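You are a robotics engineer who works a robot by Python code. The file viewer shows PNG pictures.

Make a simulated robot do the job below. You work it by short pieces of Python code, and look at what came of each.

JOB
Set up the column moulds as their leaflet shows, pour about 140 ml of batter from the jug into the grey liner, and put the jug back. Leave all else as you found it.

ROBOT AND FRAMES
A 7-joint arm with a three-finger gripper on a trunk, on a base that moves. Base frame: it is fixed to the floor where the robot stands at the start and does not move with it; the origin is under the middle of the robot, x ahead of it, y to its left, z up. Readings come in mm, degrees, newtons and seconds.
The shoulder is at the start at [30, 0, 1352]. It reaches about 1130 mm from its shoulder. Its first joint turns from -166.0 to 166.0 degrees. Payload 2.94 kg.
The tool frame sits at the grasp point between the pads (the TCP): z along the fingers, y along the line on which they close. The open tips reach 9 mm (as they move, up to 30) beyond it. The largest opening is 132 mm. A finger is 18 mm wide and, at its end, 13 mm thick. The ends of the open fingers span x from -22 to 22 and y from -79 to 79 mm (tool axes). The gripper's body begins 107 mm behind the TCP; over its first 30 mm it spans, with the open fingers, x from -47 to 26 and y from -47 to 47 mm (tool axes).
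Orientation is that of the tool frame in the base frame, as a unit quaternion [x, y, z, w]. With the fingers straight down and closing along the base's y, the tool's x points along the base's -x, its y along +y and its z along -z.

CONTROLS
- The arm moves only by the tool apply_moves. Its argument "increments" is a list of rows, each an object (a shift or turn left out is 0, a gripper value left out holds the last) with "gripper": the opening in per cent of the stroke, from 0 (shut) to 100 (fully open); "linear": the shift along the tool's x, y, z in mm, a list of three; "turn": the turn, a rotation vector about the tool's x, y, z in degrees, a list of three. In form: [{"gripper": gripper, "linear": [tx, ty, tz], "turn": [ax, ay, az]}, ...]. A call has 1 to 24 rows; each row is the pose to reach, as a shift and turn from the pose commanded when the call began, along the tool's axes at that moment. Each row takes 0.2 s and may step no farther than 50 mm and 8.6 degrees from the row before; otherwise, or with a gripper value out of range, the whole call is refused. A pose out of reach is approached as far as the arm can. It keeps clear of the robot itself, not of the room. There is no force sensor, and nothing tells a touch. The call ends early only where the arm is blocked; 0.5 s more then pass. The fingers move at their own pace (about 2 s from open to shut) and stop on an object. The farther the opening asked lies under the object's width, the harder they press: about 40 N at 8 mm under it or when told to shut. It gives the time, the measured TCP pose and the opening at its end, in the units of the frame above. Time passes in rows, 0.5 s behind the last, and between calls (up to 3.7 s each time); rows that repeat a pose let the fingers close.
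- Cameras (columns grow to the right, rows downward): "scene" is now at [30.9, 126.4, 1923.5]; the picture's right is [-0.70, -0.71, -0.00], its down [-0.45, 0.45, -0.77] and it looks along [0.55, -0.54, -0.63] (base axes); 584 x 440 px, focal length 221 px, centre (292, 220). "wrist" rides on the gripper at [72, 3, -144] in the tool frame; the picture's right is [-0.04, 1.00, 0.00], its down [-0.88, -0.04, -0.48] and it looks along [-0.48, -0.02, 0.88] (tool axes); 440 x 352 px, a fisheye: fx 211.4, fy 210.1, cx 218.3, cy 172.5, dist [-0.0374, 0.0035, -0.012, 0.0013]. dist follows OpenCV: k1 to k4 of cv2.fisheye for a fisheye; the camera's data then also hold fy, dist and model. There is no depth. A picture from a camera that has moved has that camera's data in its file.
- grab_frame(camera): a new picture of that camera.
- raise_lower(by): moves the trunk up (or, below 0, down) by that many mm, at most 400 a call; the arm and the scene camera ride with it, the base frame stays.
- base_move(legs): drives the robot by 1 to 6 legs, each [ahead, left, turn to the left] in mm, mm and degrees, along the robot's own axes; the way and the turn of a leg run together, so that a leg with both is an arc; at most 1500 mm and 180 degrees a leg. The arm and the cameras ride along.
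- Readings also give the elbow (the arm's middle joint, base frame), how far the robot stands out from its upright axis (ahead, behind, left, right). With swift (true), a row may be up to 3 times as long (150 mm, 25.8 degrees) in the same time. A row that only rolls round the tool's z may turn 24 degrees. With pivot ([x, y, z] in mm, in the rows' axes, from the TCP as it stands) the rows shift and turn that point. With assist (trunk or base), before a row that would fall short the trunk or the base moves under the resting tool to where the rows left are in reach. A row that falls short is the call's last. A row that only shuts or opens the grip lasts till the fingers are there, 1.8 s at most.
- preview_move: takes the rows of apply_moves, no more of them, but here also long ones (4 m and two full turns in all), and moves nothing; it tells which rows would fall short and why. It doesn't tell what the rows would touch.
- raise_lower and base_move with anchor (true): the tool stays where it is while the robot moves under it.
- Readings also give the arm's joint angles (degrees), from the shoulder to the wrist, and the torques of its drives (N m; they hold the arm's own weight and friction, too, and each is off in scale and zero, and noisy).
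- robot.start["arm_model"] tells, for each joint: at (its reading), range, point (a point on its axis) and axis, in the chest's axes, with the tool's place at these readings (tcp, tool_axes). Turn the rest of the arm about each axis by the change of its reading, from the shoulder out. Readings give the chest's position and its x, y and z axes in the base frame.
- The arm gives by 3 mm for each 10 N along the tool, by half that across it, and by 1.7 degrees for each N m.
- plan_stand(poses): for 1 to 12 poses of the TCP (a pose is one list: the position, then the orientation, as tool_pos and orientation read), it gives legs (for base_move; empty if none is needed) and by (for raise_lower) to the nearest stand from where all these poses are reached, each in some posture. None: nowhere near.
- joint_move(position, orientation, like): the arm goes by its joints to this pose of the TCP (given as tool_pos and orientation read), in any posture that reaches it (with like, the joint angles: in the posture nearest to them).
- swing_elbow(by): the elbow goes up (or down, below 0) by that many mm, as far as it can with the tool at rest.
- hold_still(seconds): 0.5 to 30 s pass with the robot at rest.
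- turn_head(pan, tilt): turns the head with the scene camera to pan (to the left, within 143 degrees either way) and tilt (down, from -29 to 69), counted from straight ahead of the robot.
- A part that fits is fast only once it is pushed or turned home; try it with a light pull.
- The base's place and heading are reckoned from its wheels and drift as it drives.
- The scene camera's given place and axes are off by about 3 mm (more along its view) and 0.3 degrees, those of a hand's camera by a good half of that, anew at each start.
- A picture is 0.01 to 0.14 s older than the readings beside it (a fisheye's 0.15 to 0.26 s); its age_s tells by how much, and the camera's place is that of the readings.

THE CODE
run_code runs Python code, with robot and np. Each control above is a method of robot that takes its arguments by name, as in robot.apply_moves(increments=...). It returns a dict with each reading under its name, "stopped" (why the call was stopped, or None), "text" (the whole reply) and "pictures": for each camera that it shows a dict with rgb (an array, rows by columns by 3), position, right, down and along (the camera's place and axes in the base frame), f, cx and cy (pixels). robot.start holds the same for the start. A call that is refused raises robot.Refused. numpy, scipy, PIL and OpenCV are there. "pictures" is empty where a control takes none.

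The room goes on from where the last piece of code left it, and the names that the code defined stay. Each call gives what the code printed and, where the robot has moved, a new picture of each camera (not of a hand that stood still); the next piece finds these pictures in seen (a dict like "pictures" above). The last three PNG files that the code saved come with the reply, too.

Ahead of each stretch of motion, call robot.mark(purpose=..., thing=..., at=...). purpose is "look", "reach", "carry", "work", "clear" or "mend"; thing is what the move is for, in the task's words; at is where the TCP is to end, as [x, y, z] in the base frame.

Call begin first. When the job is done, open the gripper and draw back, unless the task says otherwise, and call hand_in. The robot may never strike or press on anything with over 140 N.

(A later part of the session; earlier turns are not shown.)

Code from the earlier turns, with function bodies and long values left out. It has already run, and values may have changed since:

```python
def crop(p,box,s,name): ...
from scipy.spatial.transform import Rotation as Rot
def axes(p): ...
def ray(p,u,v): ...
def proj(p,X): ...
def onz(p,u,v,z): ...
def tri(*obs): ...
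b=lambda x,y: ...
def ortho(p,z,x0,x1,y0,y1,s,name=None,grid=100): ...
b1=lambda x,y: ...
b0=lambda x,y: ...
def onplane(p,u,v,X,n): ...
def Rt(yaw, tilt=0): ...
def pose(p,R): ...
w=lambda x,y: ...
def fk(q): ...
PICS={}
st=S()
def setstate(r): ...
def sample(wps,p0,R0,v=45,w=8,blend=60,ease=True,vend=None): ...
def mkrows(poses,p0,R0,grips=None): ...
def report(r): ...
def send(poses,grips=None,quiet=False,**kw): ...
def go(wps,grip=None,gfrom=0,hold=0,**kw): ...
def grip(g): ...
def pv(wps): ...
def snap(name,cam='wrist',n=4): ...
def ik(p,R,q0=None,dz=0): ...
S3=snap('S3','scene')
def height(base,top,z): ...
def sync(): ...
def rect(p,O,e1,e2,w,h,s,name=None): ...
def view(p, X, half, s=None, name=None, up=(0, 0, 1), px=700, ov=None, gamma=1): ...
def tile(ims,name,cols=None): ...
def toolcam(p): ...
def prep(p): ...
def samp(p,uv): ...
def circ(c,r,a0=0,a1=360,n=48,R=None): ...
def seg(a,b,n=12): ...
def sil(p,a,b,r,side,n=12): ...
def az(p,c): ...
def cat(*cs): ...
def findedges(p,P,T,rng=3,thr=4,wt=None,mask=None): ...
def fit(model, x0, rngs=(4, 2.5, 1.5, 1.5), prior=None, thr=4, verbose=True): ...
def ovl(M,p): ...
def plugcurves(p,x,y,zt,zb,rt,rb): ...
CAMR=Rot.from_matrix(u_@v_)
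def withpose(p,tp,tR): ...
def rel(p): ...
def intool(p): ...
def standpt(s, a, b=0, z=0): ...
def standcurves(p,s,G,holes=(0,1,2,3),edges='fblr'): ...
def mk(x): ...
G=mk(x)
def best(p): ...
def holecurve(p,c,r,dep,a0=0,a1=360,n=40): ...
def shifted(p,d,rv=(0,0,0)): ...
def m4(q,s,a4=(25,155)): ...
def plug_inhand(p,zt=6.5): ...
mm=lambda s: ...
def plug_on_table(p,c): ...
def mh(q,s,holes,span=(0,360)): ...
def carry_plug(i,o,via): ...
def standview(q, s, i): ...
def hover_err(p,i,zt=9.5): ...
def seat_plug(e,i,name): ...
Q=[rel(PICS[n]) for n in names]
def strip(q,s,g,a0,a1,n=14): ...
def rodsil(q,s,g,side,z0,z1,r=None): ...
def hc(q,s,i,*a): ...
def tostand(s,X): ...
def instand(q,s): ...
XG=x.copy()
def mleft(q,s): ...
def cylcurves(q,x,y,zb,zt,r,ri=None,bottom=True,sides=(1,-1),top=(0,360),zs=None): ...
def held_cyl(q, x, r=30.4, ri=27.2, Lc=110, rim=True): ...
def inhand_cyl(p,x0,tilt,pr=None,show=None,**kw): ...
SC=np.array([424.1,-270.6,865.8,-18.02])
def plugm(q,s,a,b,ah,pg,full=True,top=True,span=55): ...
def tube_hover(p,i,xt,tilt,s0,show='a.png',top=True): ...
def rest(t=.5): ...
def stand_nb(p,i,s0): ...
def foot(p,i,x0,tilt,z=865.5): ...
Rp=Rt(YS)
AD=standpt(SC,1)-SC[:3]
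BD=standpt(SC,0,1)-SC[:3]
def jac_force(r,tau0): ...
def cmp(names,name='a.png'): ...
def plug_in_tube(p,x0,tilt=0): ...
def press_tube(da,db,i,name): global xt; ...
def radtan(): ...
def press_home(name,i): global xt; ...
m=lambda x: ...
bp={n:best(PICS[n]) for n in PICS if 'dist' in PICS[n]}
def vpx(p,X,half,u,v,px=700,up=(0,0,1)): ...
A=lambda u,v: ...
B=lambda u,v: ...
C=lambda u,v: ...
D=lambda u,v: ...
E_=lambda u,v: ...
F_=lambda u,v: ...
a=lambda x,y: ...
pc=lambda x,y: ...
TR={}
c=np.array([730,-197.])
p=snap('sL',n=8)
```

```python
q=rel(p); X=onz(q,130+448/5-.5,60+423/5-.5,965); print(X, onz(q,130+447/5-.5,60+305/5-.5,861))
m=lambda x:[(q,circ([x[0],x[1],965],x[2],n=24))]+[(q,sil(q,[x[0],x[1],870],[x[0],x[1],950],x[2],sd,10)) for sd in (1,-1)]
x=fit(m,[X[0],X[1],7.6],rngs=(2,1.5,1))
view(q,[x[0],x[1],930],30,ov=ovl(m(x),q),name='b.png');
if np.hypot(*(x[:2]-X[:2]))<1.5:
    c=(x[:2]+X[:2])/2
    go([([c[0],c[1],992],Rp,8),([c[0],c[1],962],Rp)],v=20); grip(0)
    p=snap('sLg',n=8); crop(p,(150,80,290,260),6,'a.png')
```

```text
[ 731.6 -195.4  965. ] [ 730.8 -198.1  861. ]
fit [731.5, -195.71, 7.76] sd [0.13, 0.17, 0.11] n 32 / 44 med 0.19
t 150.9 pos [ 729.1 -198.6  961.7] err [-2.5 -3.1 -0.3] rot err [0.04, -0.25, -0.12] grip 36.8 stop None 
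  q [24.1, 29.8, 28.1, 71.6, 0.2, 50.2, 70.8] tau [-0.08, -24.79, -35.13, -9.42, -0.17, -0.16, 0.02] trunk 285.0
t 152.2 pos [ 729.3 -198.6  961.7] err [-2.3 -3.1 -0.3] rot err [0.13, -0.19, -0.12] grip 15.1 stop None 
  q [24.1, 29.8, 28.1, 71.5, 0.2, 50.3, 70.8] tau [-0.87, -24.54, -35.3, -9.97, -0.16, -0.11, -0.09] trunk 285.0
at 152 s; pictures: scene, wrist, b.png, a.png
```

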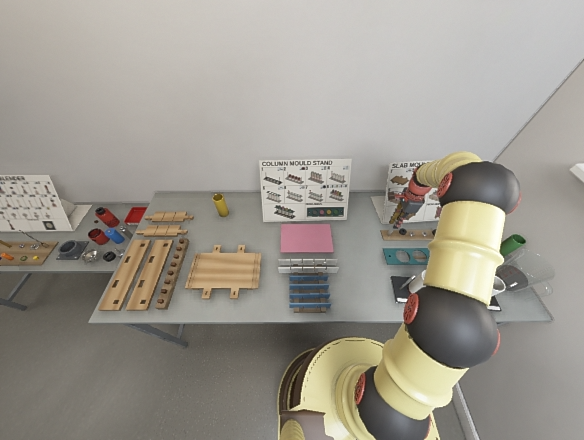

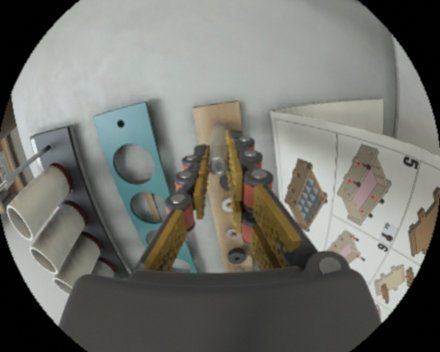

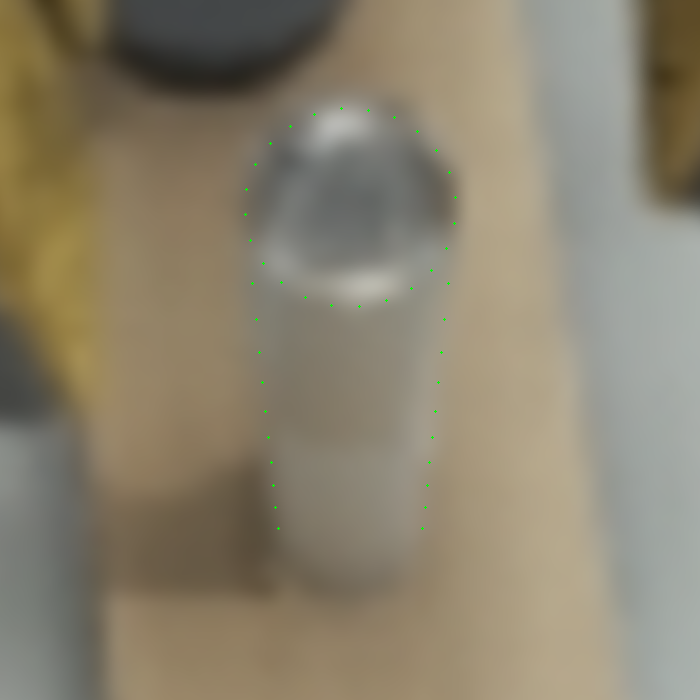

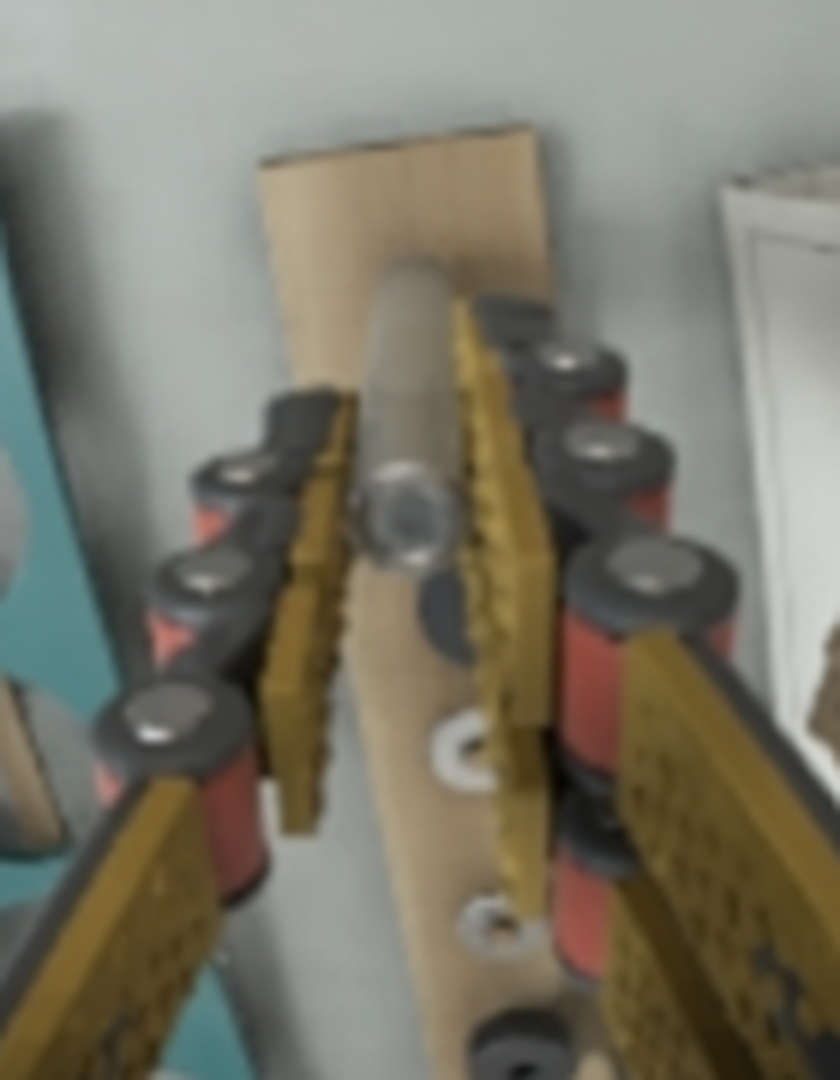

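```python
robot.mark(purpose="carry",thing="spacer sleeve",at=[477,-107,1112])
S1=np.array([424.6,-272.0,865.3,-18.02]); RL=standpt(S1,-G['rod'],0,G['rodh']); print(RL)
T=RL+[0,0,101+8]
poses=sample([(st.cp+[0,0,25],Rp)],st.cp,st.cR,v=13,ease=False)
poses+=sample([(st.cp+[0,0,130],Rp,45),(T+[40,-10,22],Rp,30),(T+[0,0,8],Rp)],poses[-1][0],Rp,v=42)+[(T+[0,0,2],Rp),(T,Rp)]
send(poses)
p=snap('sLh',n=8); crop(p,(160,60,280,200),8,'a.png')
```

```text
[ 478.  -107.8 1004.3]
t 155.5 pos [ 477.1 -107.2 1111.5] err [-0.9  0.6 -1.8] rot err [-0.07, 0.09, -0.12] grip 15.1 stop None 
  q [34.7, -11.4, 31.3, 107.8, -0.1, 52.2, 60.4] tau [-1.13, -11.28, -28.15, -10.16, -0.08, -0.09, 0.07] trunk 285.0
at 155 s; pictures: scene, wrist, a.png
```

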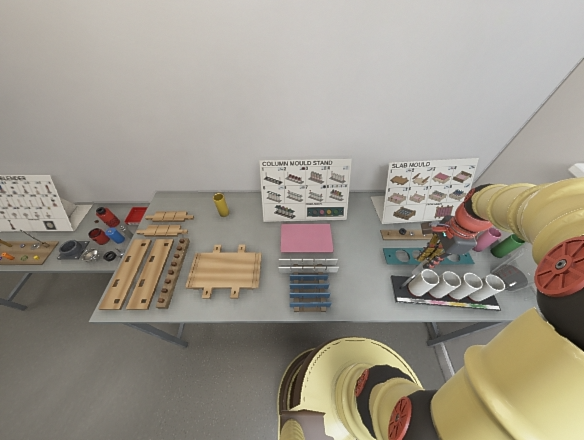

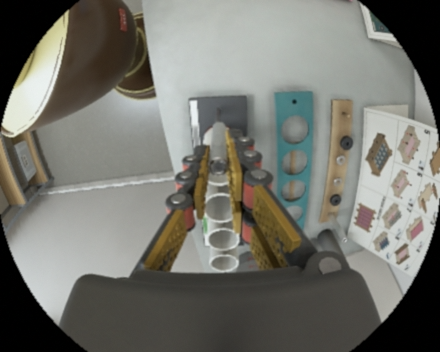

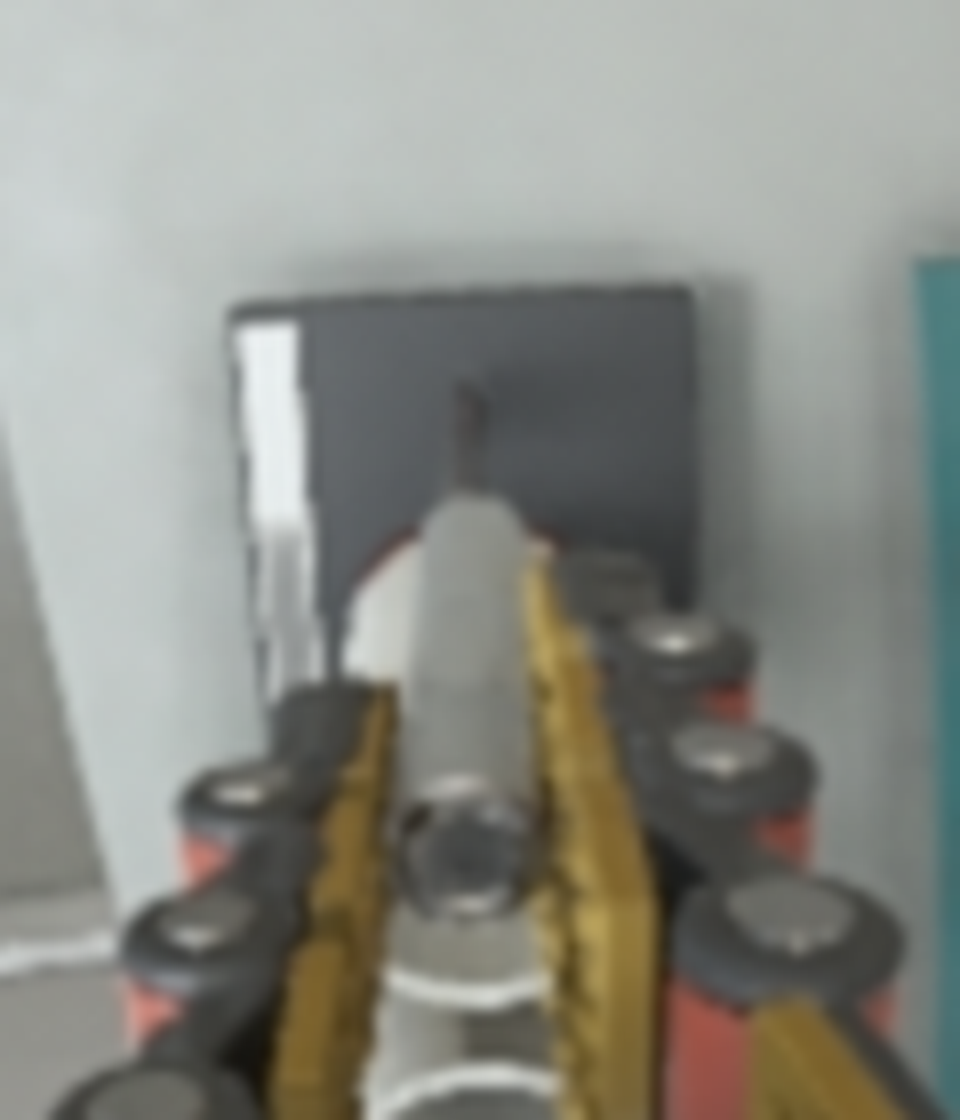

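```python
# sleeve length from the side views, all with free camera offsets tied to the readings
VS=[best(PICS[n]) for n in ('sL','t4rel','w1','pc')]
def m(x):
    M=[]
    for k,q0 in enumerate(VS):
        q=shifted(q0,x[5+3*k:8+3*k]); a=az(q,x)
        M+=[(q,sil(q,[x[0],x[1],868],[x[0],x[1],950],x[4],sd,10)) for sd in (1,-1)]
        M+=[(q,circ([x[0],x[1],x[2]],x[4],a-60,a+60,10))]
        if k!=1: M+=[(q,circ([x[0],x[1],x[3]],x[4],a+120,a+240,10))]
    return M
x=fit(m,np.r_[729.5,-198,860,964,8,np.zeros(12)],rngs=(2.5,1.5,1.2),thr=2.5,prior=lambda x:x[5:]/1.2)
tile([view(m(x)[k][0],[x[0],x[1],912],62,ov=[c[1][0] for c in m(x) if c[0]['rgb'] is VS[j]['rgb']],px=600,gamma=.8) for j,k in enumerate((0,4,7,11))],'b.png',2)
def stand_left(p,s0):
    q=rel(p)
    def m(s): return strip(q,s,G,-190,-130)+[(q,seg(standpt(s,-G['L'],-48),standpt(s,-G['L'],50),18))]+[(q,seg(standpt(s,-112.5-29.5,-43),standpt(s,-112.5-29.5,-48),4))]+rodsil(q,s,G,-1,15,70)
    s=fit(m,s0,rngs=(2.5,1.5,1.2,1),prior=lambda x:np.r_[(x[3]-SC[3])/.1,(x[2]-s0[2])/1.5]); return s,q,m(s)
s,q,M=stand_left(p,[424.6,-272,866,-18.02])
def sleeve_m(q,x,L=104.5,r=8):
    c=np.array(x[:3]); R=Rot.from_rotvec(np.radians([x[3],x[4],0]))*Rt(0).inv(); up=R.apply([0,0,1.])
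    d=R.inv().apply(q['position']-c); a=np.degrees(np.arctan2(d[1],d[0]))
    return [(q,circ(c,r,a+130,a+230,10,R)),(q,circ(c-up*L,r,a-70,a+70,14,R))]+[(q,sil(q,c-up*(L-3),c-up*30,r,sd,12)) for sd in (1,-1)],c-up*L
qt=intool(p); xs_=fit(lambda x:sleeve_m(qt,x)[0],[0,0,-3,0,0],rngs=(2.5,1.5,1.2),prior=lambda x:np.r_[(x[2]+3)/1,x[3:]/.7])
Rm=Rot.from_matrix(axes(q))*CAMR.inv(); ft=st.cp+Rm.apply(sleeve_m(qt,xs_)[1]); print('foot rel rod tip',tostand(s,ft)-[-G['rod'],0,G['rodh']], sleeve_m(qt,xs_)[1])
tile([view(q,standpt(s,-160,0,0),75,ov=ovl(M,q),up=(1,0,0)),view(qt,[0,0,40],30,ov=ovl(sleeve_m(qt,xs_)[0],qt),up=(0,0,-1))],'a.png')
```

```text
fit [729.17, -197.87, 860.23, 964.24, 7.73, -0.29, 0.15, 0.42, -1.67, 1.6, -2.36, 1.26, -0.36, 2.18, 0.69, -1.39, -0.23] sd [0.92, 0.73, 1.29, 1.0, 0.11, 0.99, 0.7, 1.04, 0.98, 0.7, 0.99, 0.95, 0.79, 0.92, 0.82, 0.94, 0.87] n 132 / 150 med 0.19
fit [422.95, -274.69, 865.42, -18.03] sd [0.35, 0.26, 1.28, 0.1] n 64 / 66 med 0.22
fit [1.71, 0.24, -2.73, -0.3, -0.26] sd [0.56, 0.22, 0.94, 0.19, 0.22] n 39 / 48 med 0.21
foot rel rod tip [-4.2  1.4  7.1] [  1.2   0.8 101.8]
at 155 s; pictures: b.png, a.png
```

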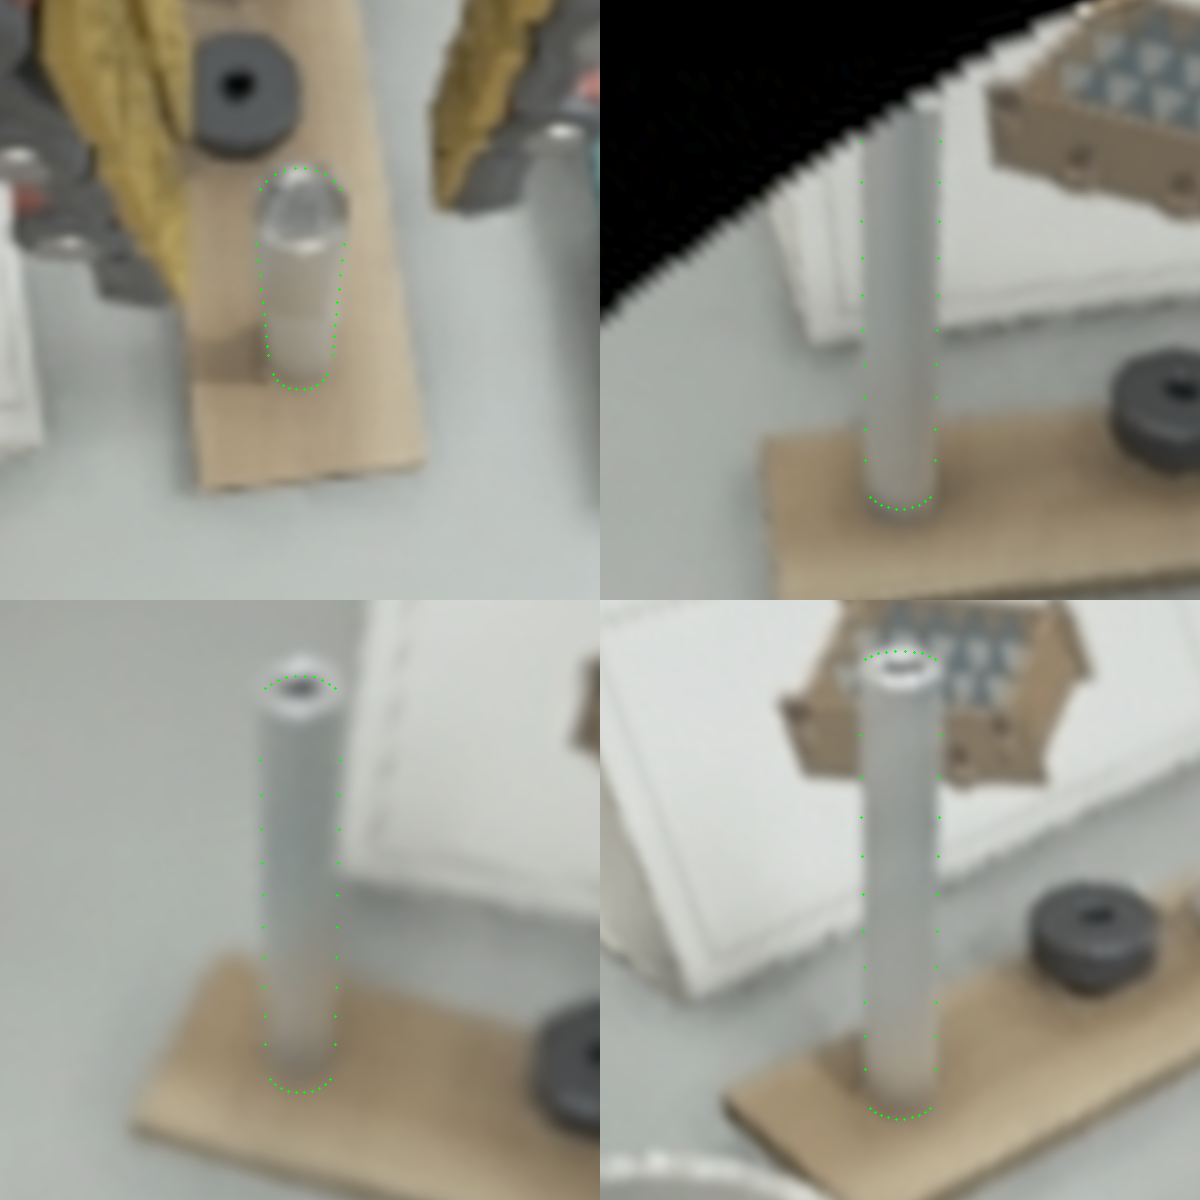

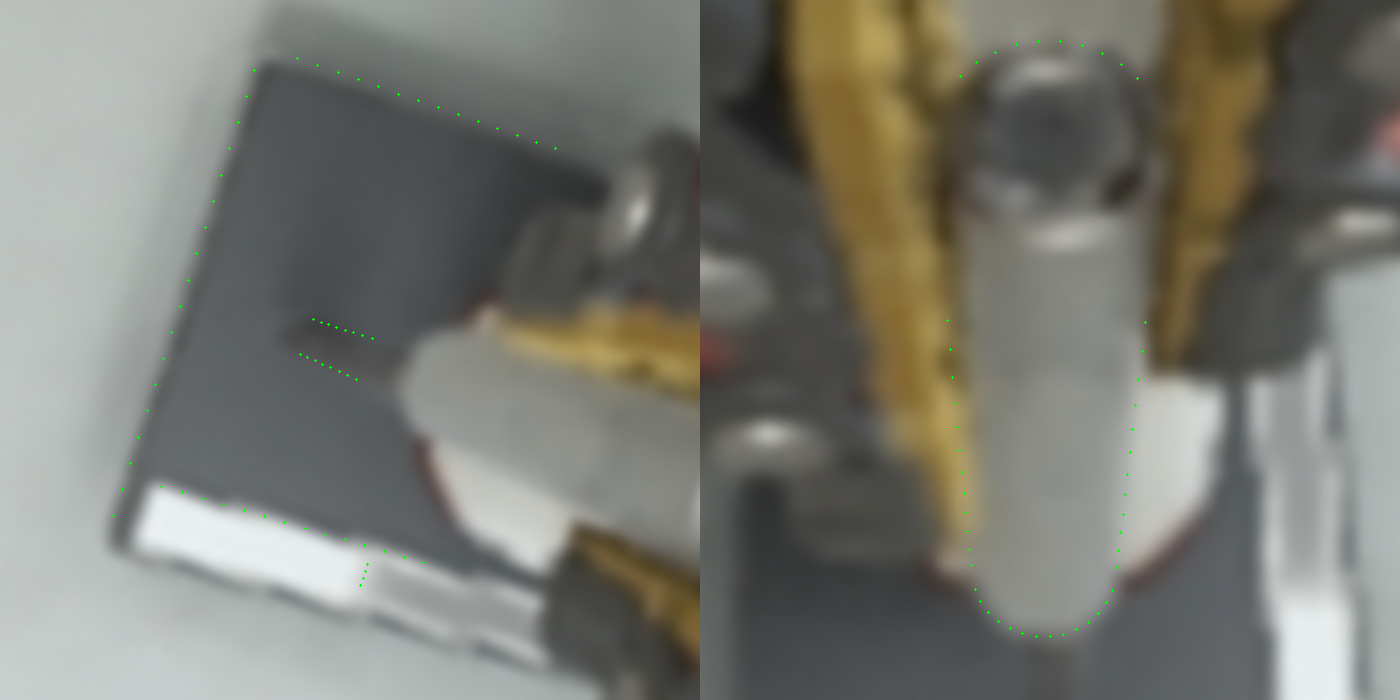

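```python
S=XG[9:].reshape(-1,4)
for k,sg in ((4,-1),(6,-1),(5,-1),(0,1),(1,1),(6,1)):
    x=fit(lambda x:[(Q[k],seg(standpt(S[k],sg*x[0],-42),standpt(S[k],sg*x[0],-49),8)),(Q[k],seg(standpt(S[k],sg*188,x[1]),standpt(S[k],sg*150,x[1]),12))],[193,-52.5],rngs=(2,1.2,1))
```

```text
fit [193.4, -52.39] sd [0.15, 0.13] n 20 / 20 med 0.12
fit [194.04, -52.24] sd [0.28, 0.23] n 20 / 20 med 0.03
fit [192.36, -52.3] sd [0.22, 0.19] n 20 / 20 med 0.06
fit [193.97, -52.33] sd [0.25, 0.16] n 19 / 20 med 0.11
fit [194.5, -52.26] sd [0.34, 0.18] n 20 / 20 med 0.08
fit [193.66, -52.13] sd [0.34, 0.24] n 20 / 20 med 0.0
at 155 s; pictures: none, as the robot has not moved
```

```python
G.update(SL=193.8,so=-52.3)
def stand_left(p,s0,a1=-130):
    q=rel(p)
    def m(s): return strip(q,s,G,-190,a1)+[(q,seg(standpt(s,-G['SL'],-42),standpt(s,-G['SL'],-49),10)),(q,seg(standpt(s,-188,G['so']),standpt(s,-150,G['so']),8)),(q,seg(standpt(s,-G['L'],-48,-5),standpt(s,-G['L'],50,-5),6))]+rodsil(q,s,G,-1,15,70)
    s=fit(m,s0,rngs=(2.5,1.5,1.2,1),prior=lambda x:np.r_[(x[3]-SC[3])/.1,(x[2]-s0[2])/1.5]); return s,q,m(s)
def sleeve_err(p,side,z,x0):
    s,q,M=(stand_left if side<0 else stand_right)(p,[423.8,-273,z,-18.02])
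    qt=intool(p); xs_=fit(lambda x:sleeve_m(qt,x)[0],x0,rngs=(2.5,1.5,1.2),prior=lambda x:np.r_[(x[2]-x0[2])/1,x[3:]/.7])
    Rm=Rot.from_matrix(axes(q))*CAMR.inv(); ft=p['cp']+Rm.apply(sleeve_m(qt,xs_)[1]); d=tostand(s,ft)-[side*G['rod'],0,G['rodh']]
    print('foot rel rod tip',np.round(d,2).tolist(),'in tool',sleeve_m(qt,xs_)[1])
    tile([view(q,standpt(s,side*160,0,0),75,ov=ovl(M,q),up=(1,0,0)),view(qt,[0,0,40],30,ov=ovl(sleeve_m(qt,xs_)[0],qt),up=(0,0,-1))],'a.png')
    return d,xs_
d,xs_=sleeve_err(PICS['sLh'],-1,866,[1,0,-3,0,0])
```

```text
fit [421.95, -275.99, 864.34, -18.01] sd [0.35, 0.27, 1.07, 0.1] n 62 / 68 med 0.31
fit [1.71, 0.27, -2.7, -0.26, -0.25] sd [0.56, 0.22, 0.93, 0.19, 0.22] n 39 / 48 med 0.21
foot rel rod tip [-5.76, 1.95, 8.17] in tool [  1.2   0.8 101.8]
at 155 s; pictures: a.png
```

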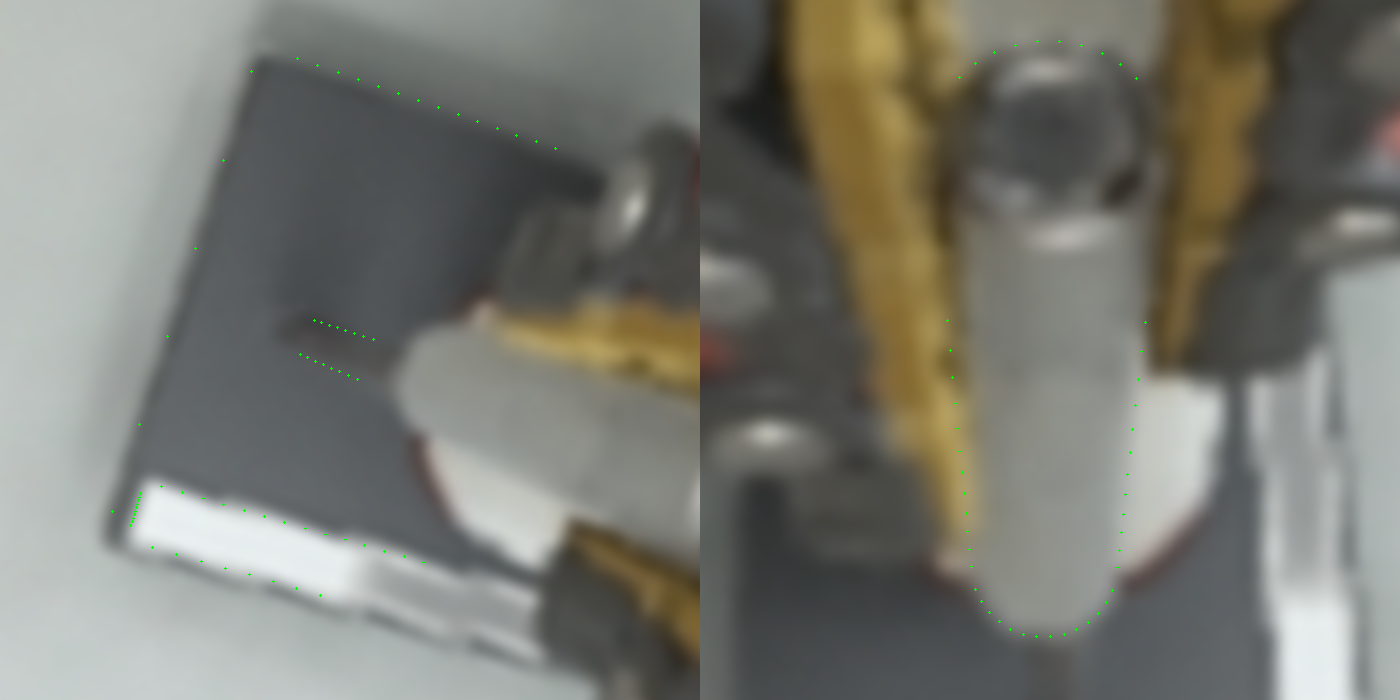

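```python
c0=st.cp+5.0*AD-1.4*BD
send([(c0+[0,0,-2],Rp),(c0+[0,0,-4.5],Rp),(c0+[0,0,-5],Rp)])
p=snap('sLh2',n=8); d,xs_=sleeve_err(p,-1,865,[1,0,-3,0,0])
```

```text
t 156.4 pos [ 474.3 -112.6 1106.1] err [-0.8 -0.5 -2.2] rot err [0.03, 0.16, -0.12] grip 15.1 stop None 
  q [35.5, -11.0, 31.6, 107.7, -0.1, 51.6, 59.7] tau [-0.31, -11.93, -27.68, -9.98, -0.06, -0.04, -0.03] trunk 285.0
fit [422.16, -275.92, 862.99, -18.0] sd [0.33, 0.27, 0.98, 0.1] n 60 / 68 med 0.13
fit [2.21, 0.15, -3.3, -0.83, 0.42] sd [0.55, 0.22, 0.93, 0.2, 0.25] n 39 / 48 med 0.17
foot rel rod tip [-2.29, 1.23, 5.11] in tool [  3.    1.7 101.2]
at 156 s; pictures: scene, wrist, a.png
```

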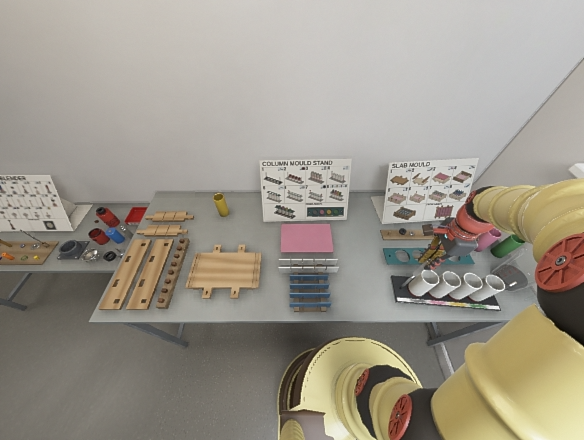

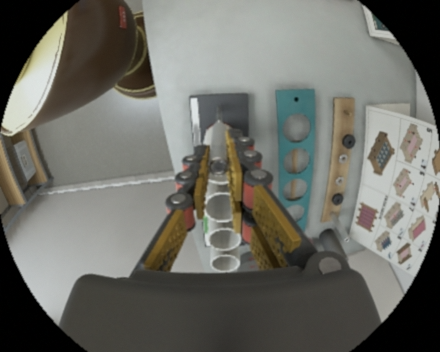

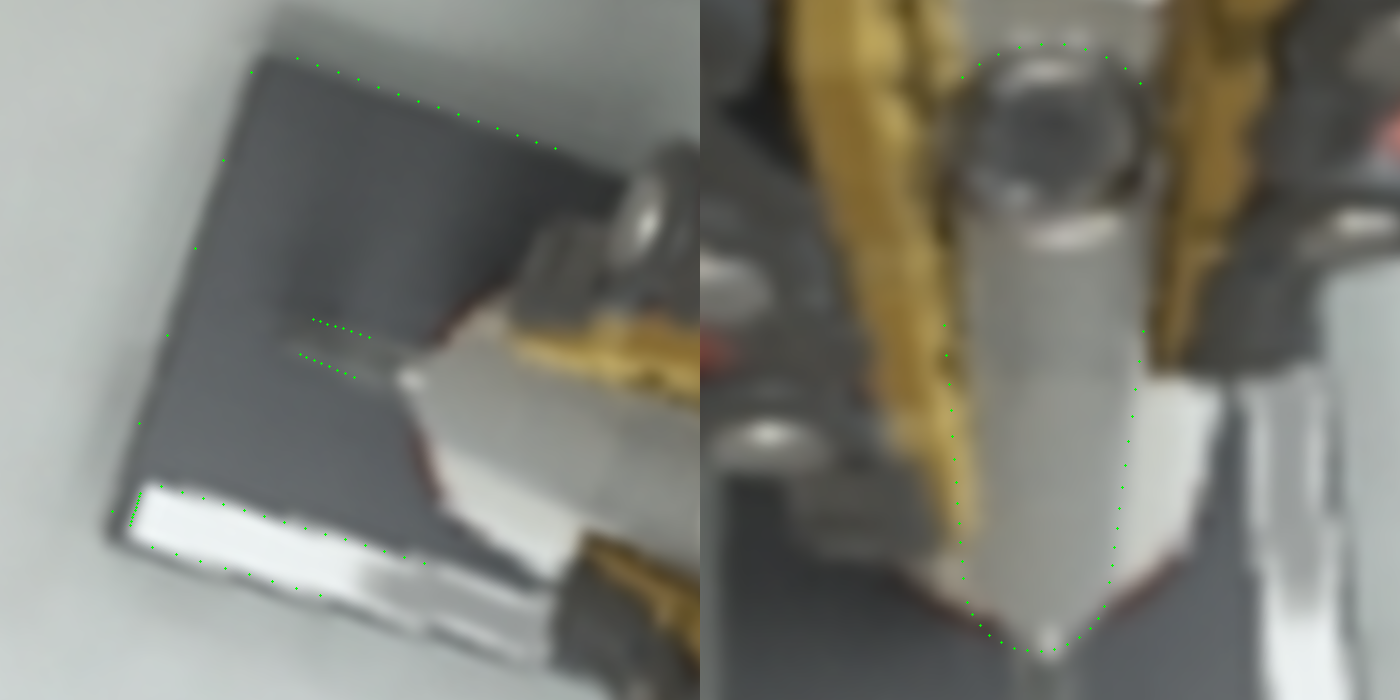

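```python
tau0=np.array(st.r['joint torques']); c0=st.cp+.3*AD
robot.mark(purpose="work",thing="spacer sleeve",at=[477,-110,967])
r=send([(c0+[0,0,-z],Rp) for z in (2.5,6,10)]); F=jac_force(r,tau0); print('F',F)
p=snap('sLh3',n=8); crop(p,(160,60,280,200),6,'a.png')
```

```text
t 157.4 pos [ 473.4 -113.8 1097.6] err [-1.7 -1.4 -0.7] rot err [0.03, 0.16, -0.12] grip 15.1 stop None 
  q [35.6, -10.4, 32.3, 107.8, 0.0, 50.3, 59.5] tau [-0.06, -12.33, -28.73, -9.99, -0.09, -0.07, -0.01] trunk 285.0
F -1.2842556802435652
at 157 s; pictures: scene, wrist, a.png
```

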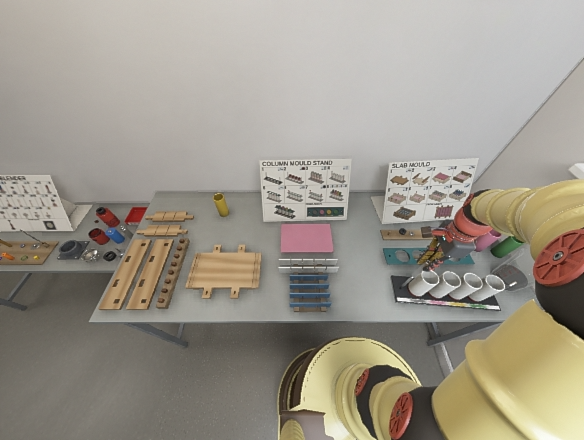

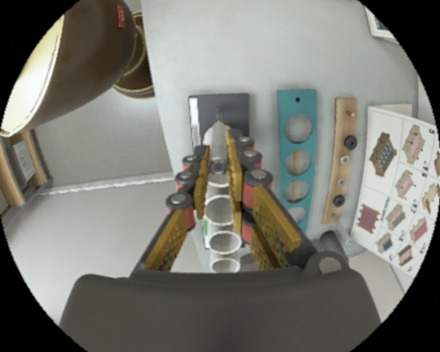

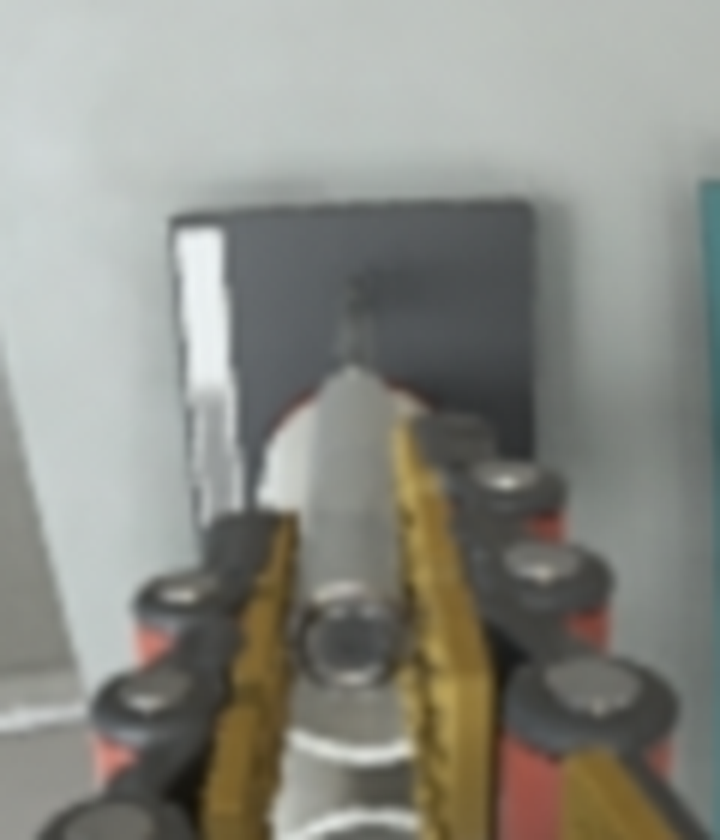

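```python
def slide_down(zend,dx,dy):
    c0=st.cp.copy(); L=c0[2]-zend
    pt=lambda z:c0+np.array([dx*z/L,dy*z/L,-z])
    r=send([(pt(z),Rp) for z in (5,12)]); F=jac_force(r,tau0); print('F',F)
    if F>5: return False
    zs=list(np.linspace(12,L-5,7)[1:])+[L]
    r=send([(pt(z),Rp) for z in zs]); return True
ok=slide_down(967,2.3,2.6)
p=snap('sLd',n=8); crop(p,(130,30,310,270),4,'a.png')
```

```text
t 158.1 pos [ 474.8 -112.4 1085.9] err [-0.5 -0.3 -0.4] rot err [-0.07, 0.09, -0.12] grip 15.1 stop None 
  q [35.4, -10.0, 33.0, 108.1, -0.1, 48.8, 59.7] tau [-0.15, -12.76, -28.85, -9.4, -0.03, -0.06, 0.03] trunk 285.0
F -1.3709035628152255
t 159.8 pos [ 475.2 -112.9  972.3] err [-2.2 -3.1  5.3] rot err [-0.16, 0.03, -0.12] grip 15.1 stop None 
  q [35.1, -2.5, 40.8, 107.8, -0.3, 33.8, 60.1] tau [-1.65, -8.87, -18.88, -4.38, 0.29, -0.34, 0.03] trunk 285.0
at 160 s; pictures: scene, wrist, a.png
```

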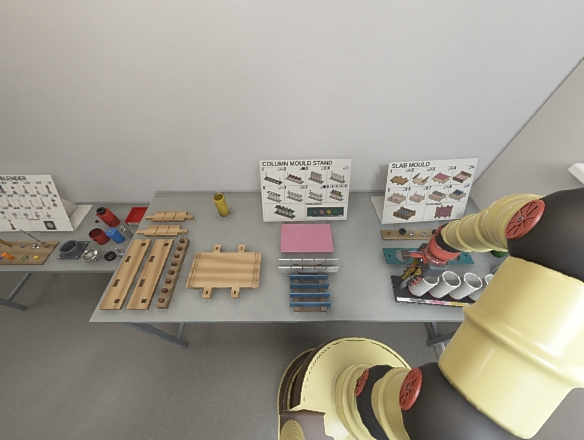

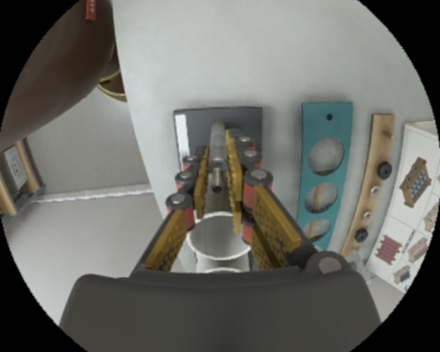

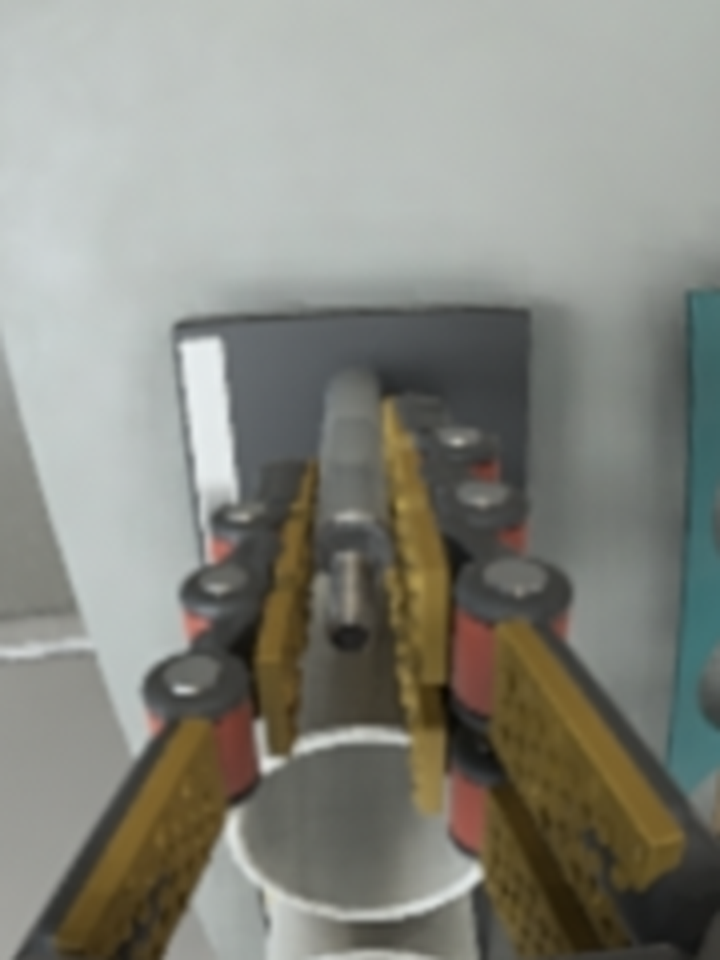

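```python
qt=intool(p)
for n,(u,v) in dict(tip=(350,632),top=(352,545),footedge=(354,371)).items():
    print(n,onplane(qt,130+u/4-.5,30+v/4-.5,np.array([1.5 if n!='footedge' else 9.3,0,0]),np.array([1.,0,0])))
s,q,M=stand_left(p,[424.3,-272.5,860,-18.02],a1=-165)
print('plate top in tool z',st.cp[2]-s[2], 'rod in tool',(Rot.from_matrix(axes(q))*CAMR.inv()).inv().apply(standpt(s,-G['rod'],0,0)-st.cp))
sc=snap('sc_sL','scene',n=8)
tile([view(q,standpt(s,-G['rod'],0,10),30,ov=[circ(standpt(s,-G['rod'],0,0),8,n=24)[0]],gamma=.7),view(q,standpt(s,-145,0,124),45,gamma=.7)],'a.png')
crop(sc,(385,230,475,310),12,'b.png')
```

```text
tip [  1.5  -0.6 -32.6]
top [ 1.5 -0.4 -2. ]
footedge [ 9.3  0.1 97.8]
fit [423.05, -275.12, 858.85, -18.01] sd [0.34, 0.2, 0.56, 0.1] n 50 / 68 med 0.14
plate top in tool z 108.15102587891397 rod in tool [ -0.9  -0.6 108.2]
at 160 s; pictures: a.png, b.png
```

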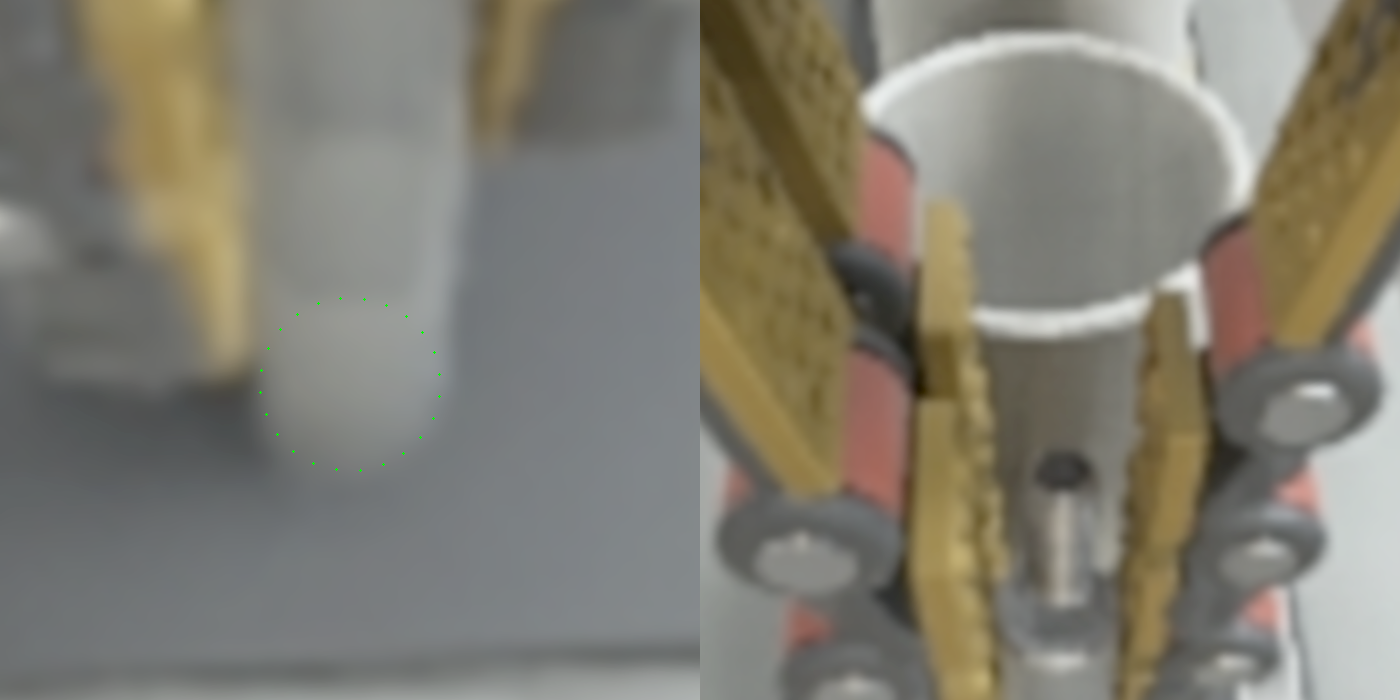

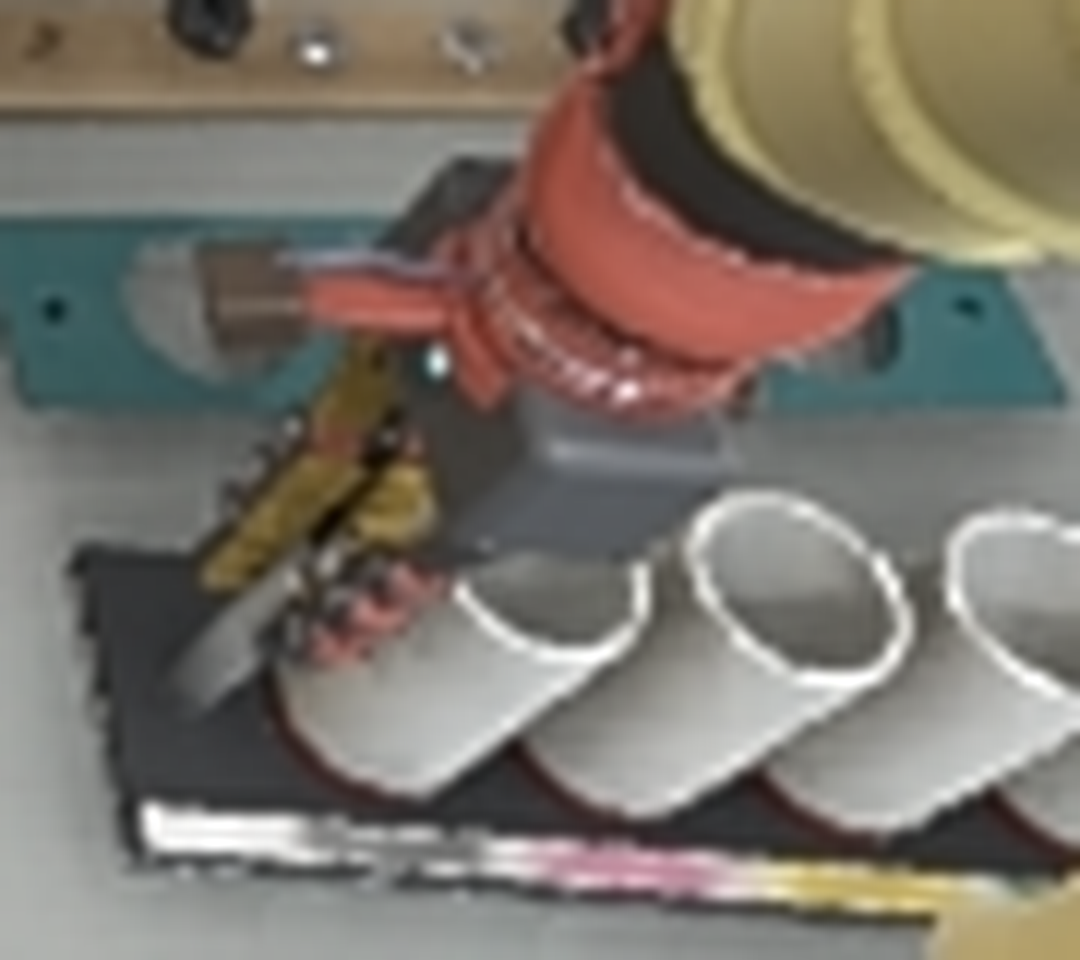

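```python
robot.mark(purpose="clear",thing="spacer sleeve",at=[477,-110,1050])
send([(st.cp+[0,0,4],Rp)],[None],quiet=True) if False else None
grip(28); snap('sLrel')
robot.mark(purpose="reach",thing="spacer sleeve",at=[668,-469,962])
c=np.array([668,-469.])
wps=[(st.cp+[0,0,92],Rp,20),([c[0],c[1],1055],Rp,35),([c[0],c[1],1008],Rp)]
pv(wps); go(wps,v=47,hold=1)
p=snap('sR',n=8); crop(p,(130,60,310,280),5,'a.png')
```

```text
t 161.2 pos [ 476.1 -110.7  964.7] err [-1.3 -0.9 -2.3] rot err [-0.07, 0.09, 0.04] grip 37.0 stop None 
  q [35.1, -2.4, 41.2, 108.0, -0.2, 33.0, 60.1] tau [-0.61, -14.07, -28.99, -7.43, -0.05, -0.02, 0.05] trunk 285.0
every row is in reach
t 164.3 pos [ 666.1 -472.7 1006.3] err [-1.9 -3.7 -1.7] rot err [-0.07, 0.09, 0.04] grip 37.0 stop None 
  q [41.9, 58.3, 9.7, 37.2, -0.1, 74.4, 53.1] tau [-0.27, -30.89, -39.27, -11.8, -0.12, -0.09, 0.04] trunk 285.0
at 164 s; pictures: scene, wrist, a.png
```

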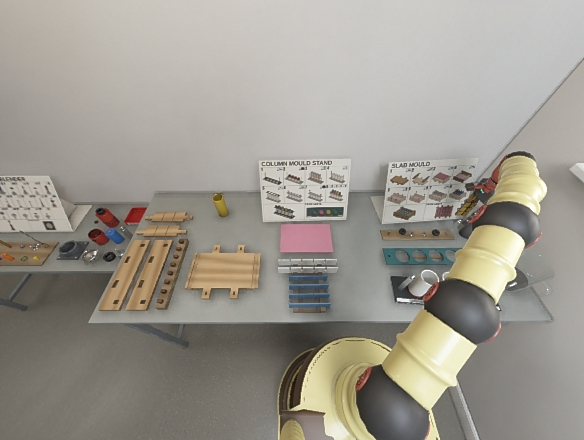

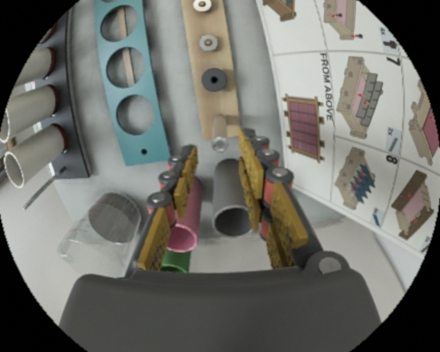

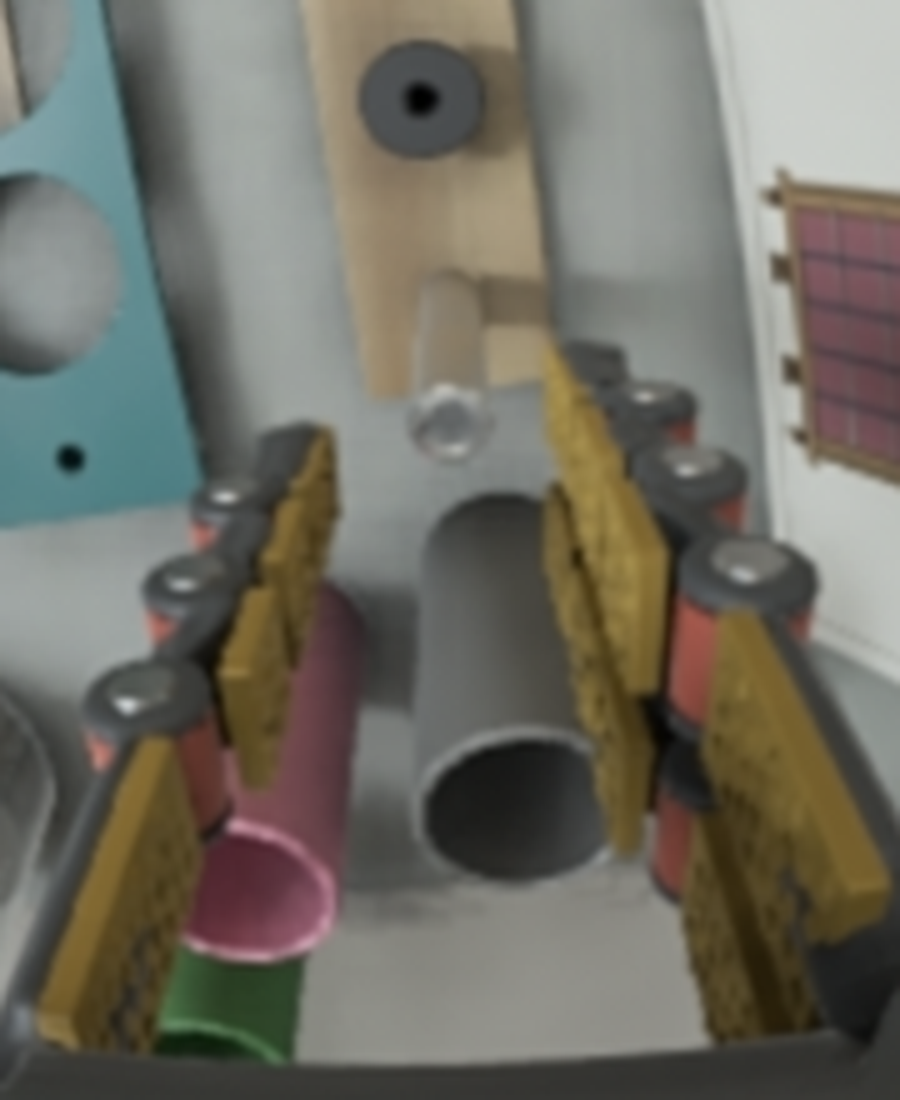

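```python
q=rel(p); X=onz(q,130+450/5-.5,60+421/5-.5,965); print(X); c=X[:2]
go([([c[0],c[1],992],Rp,8),([c[0],c[1],962],Rp)],v=20); grip(0)
p=snap('sRg',n=8)
robot.mark(purpose="carry",thing="spacer sleeve",at=[371,-436,1135])
S1=np.array([423.5,-273.5,865.,-18.02]); RR=standpt(S1,G['rod'],0,G['rodh']); T=RR+[0,0,107+26]; print(T)
poses=sample([(st.cp+[0,0,25],Rp)],st.cp,st.cR,v=13,ease=False)
poses+=sample([(st.cp+[-8,10,130],Rp,55),(T+[70,-5,15],Rp,30),(T+[0,0,6],Rp)],poses[-1][0],Rp,v=44)+[(T+[0,0,2],Rp),(T,Rp)]
send(poses)
p=snap('sRh',n=8); crop(p,(160,60,280,200),8,'a.png')
```

```text
[ 669.9 -467.2  965. ]
t 166.3 pos [ 667.1 -470.2  962.6] err [-2.8 -3.   0.6] rot err [-0.07, 0.09, 0.04] grip 37.0 stop None 
  q [41.8, 59.2, 11.8, 38.5, -0.1, 70.2, 53.2] tau [-0.04, -31.31, -39.01, -11.19, -0.07, -0.13, 0.03] trunk 285.0
t 167.8 pos [ 667.2 -470.1  962.8] err [-2.7 -2.9  0.8] rot err [0.03, 0.16, 0.04] grip 14.1 stop None 
  q [41.8, 58.7, 13.5, 36.8, -0.1, 70.7, 53.3] tau [-0.16, -30.86, -39.82, -11.98, -0.11, 0.03, 0.02] trunk 285.0
[ 370.1 -437.7 1137. ]
t 171.4 pos [ 366.9 -439.4 1136.6] err [-3.2 -1.7 -0.4] rot err [0.03, 0.16, 0.04] grip 14.1 stop None 
  q [61.8, 21.2, 22.7, 68.6, -0.1, 67.3, 33.3] tau [-0.71, -22.21, -36.19, -11.3, -0.12, 0.03, 0.07] trunk 285.0
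at 171 s; pictures: scene, wrist, a.png
```

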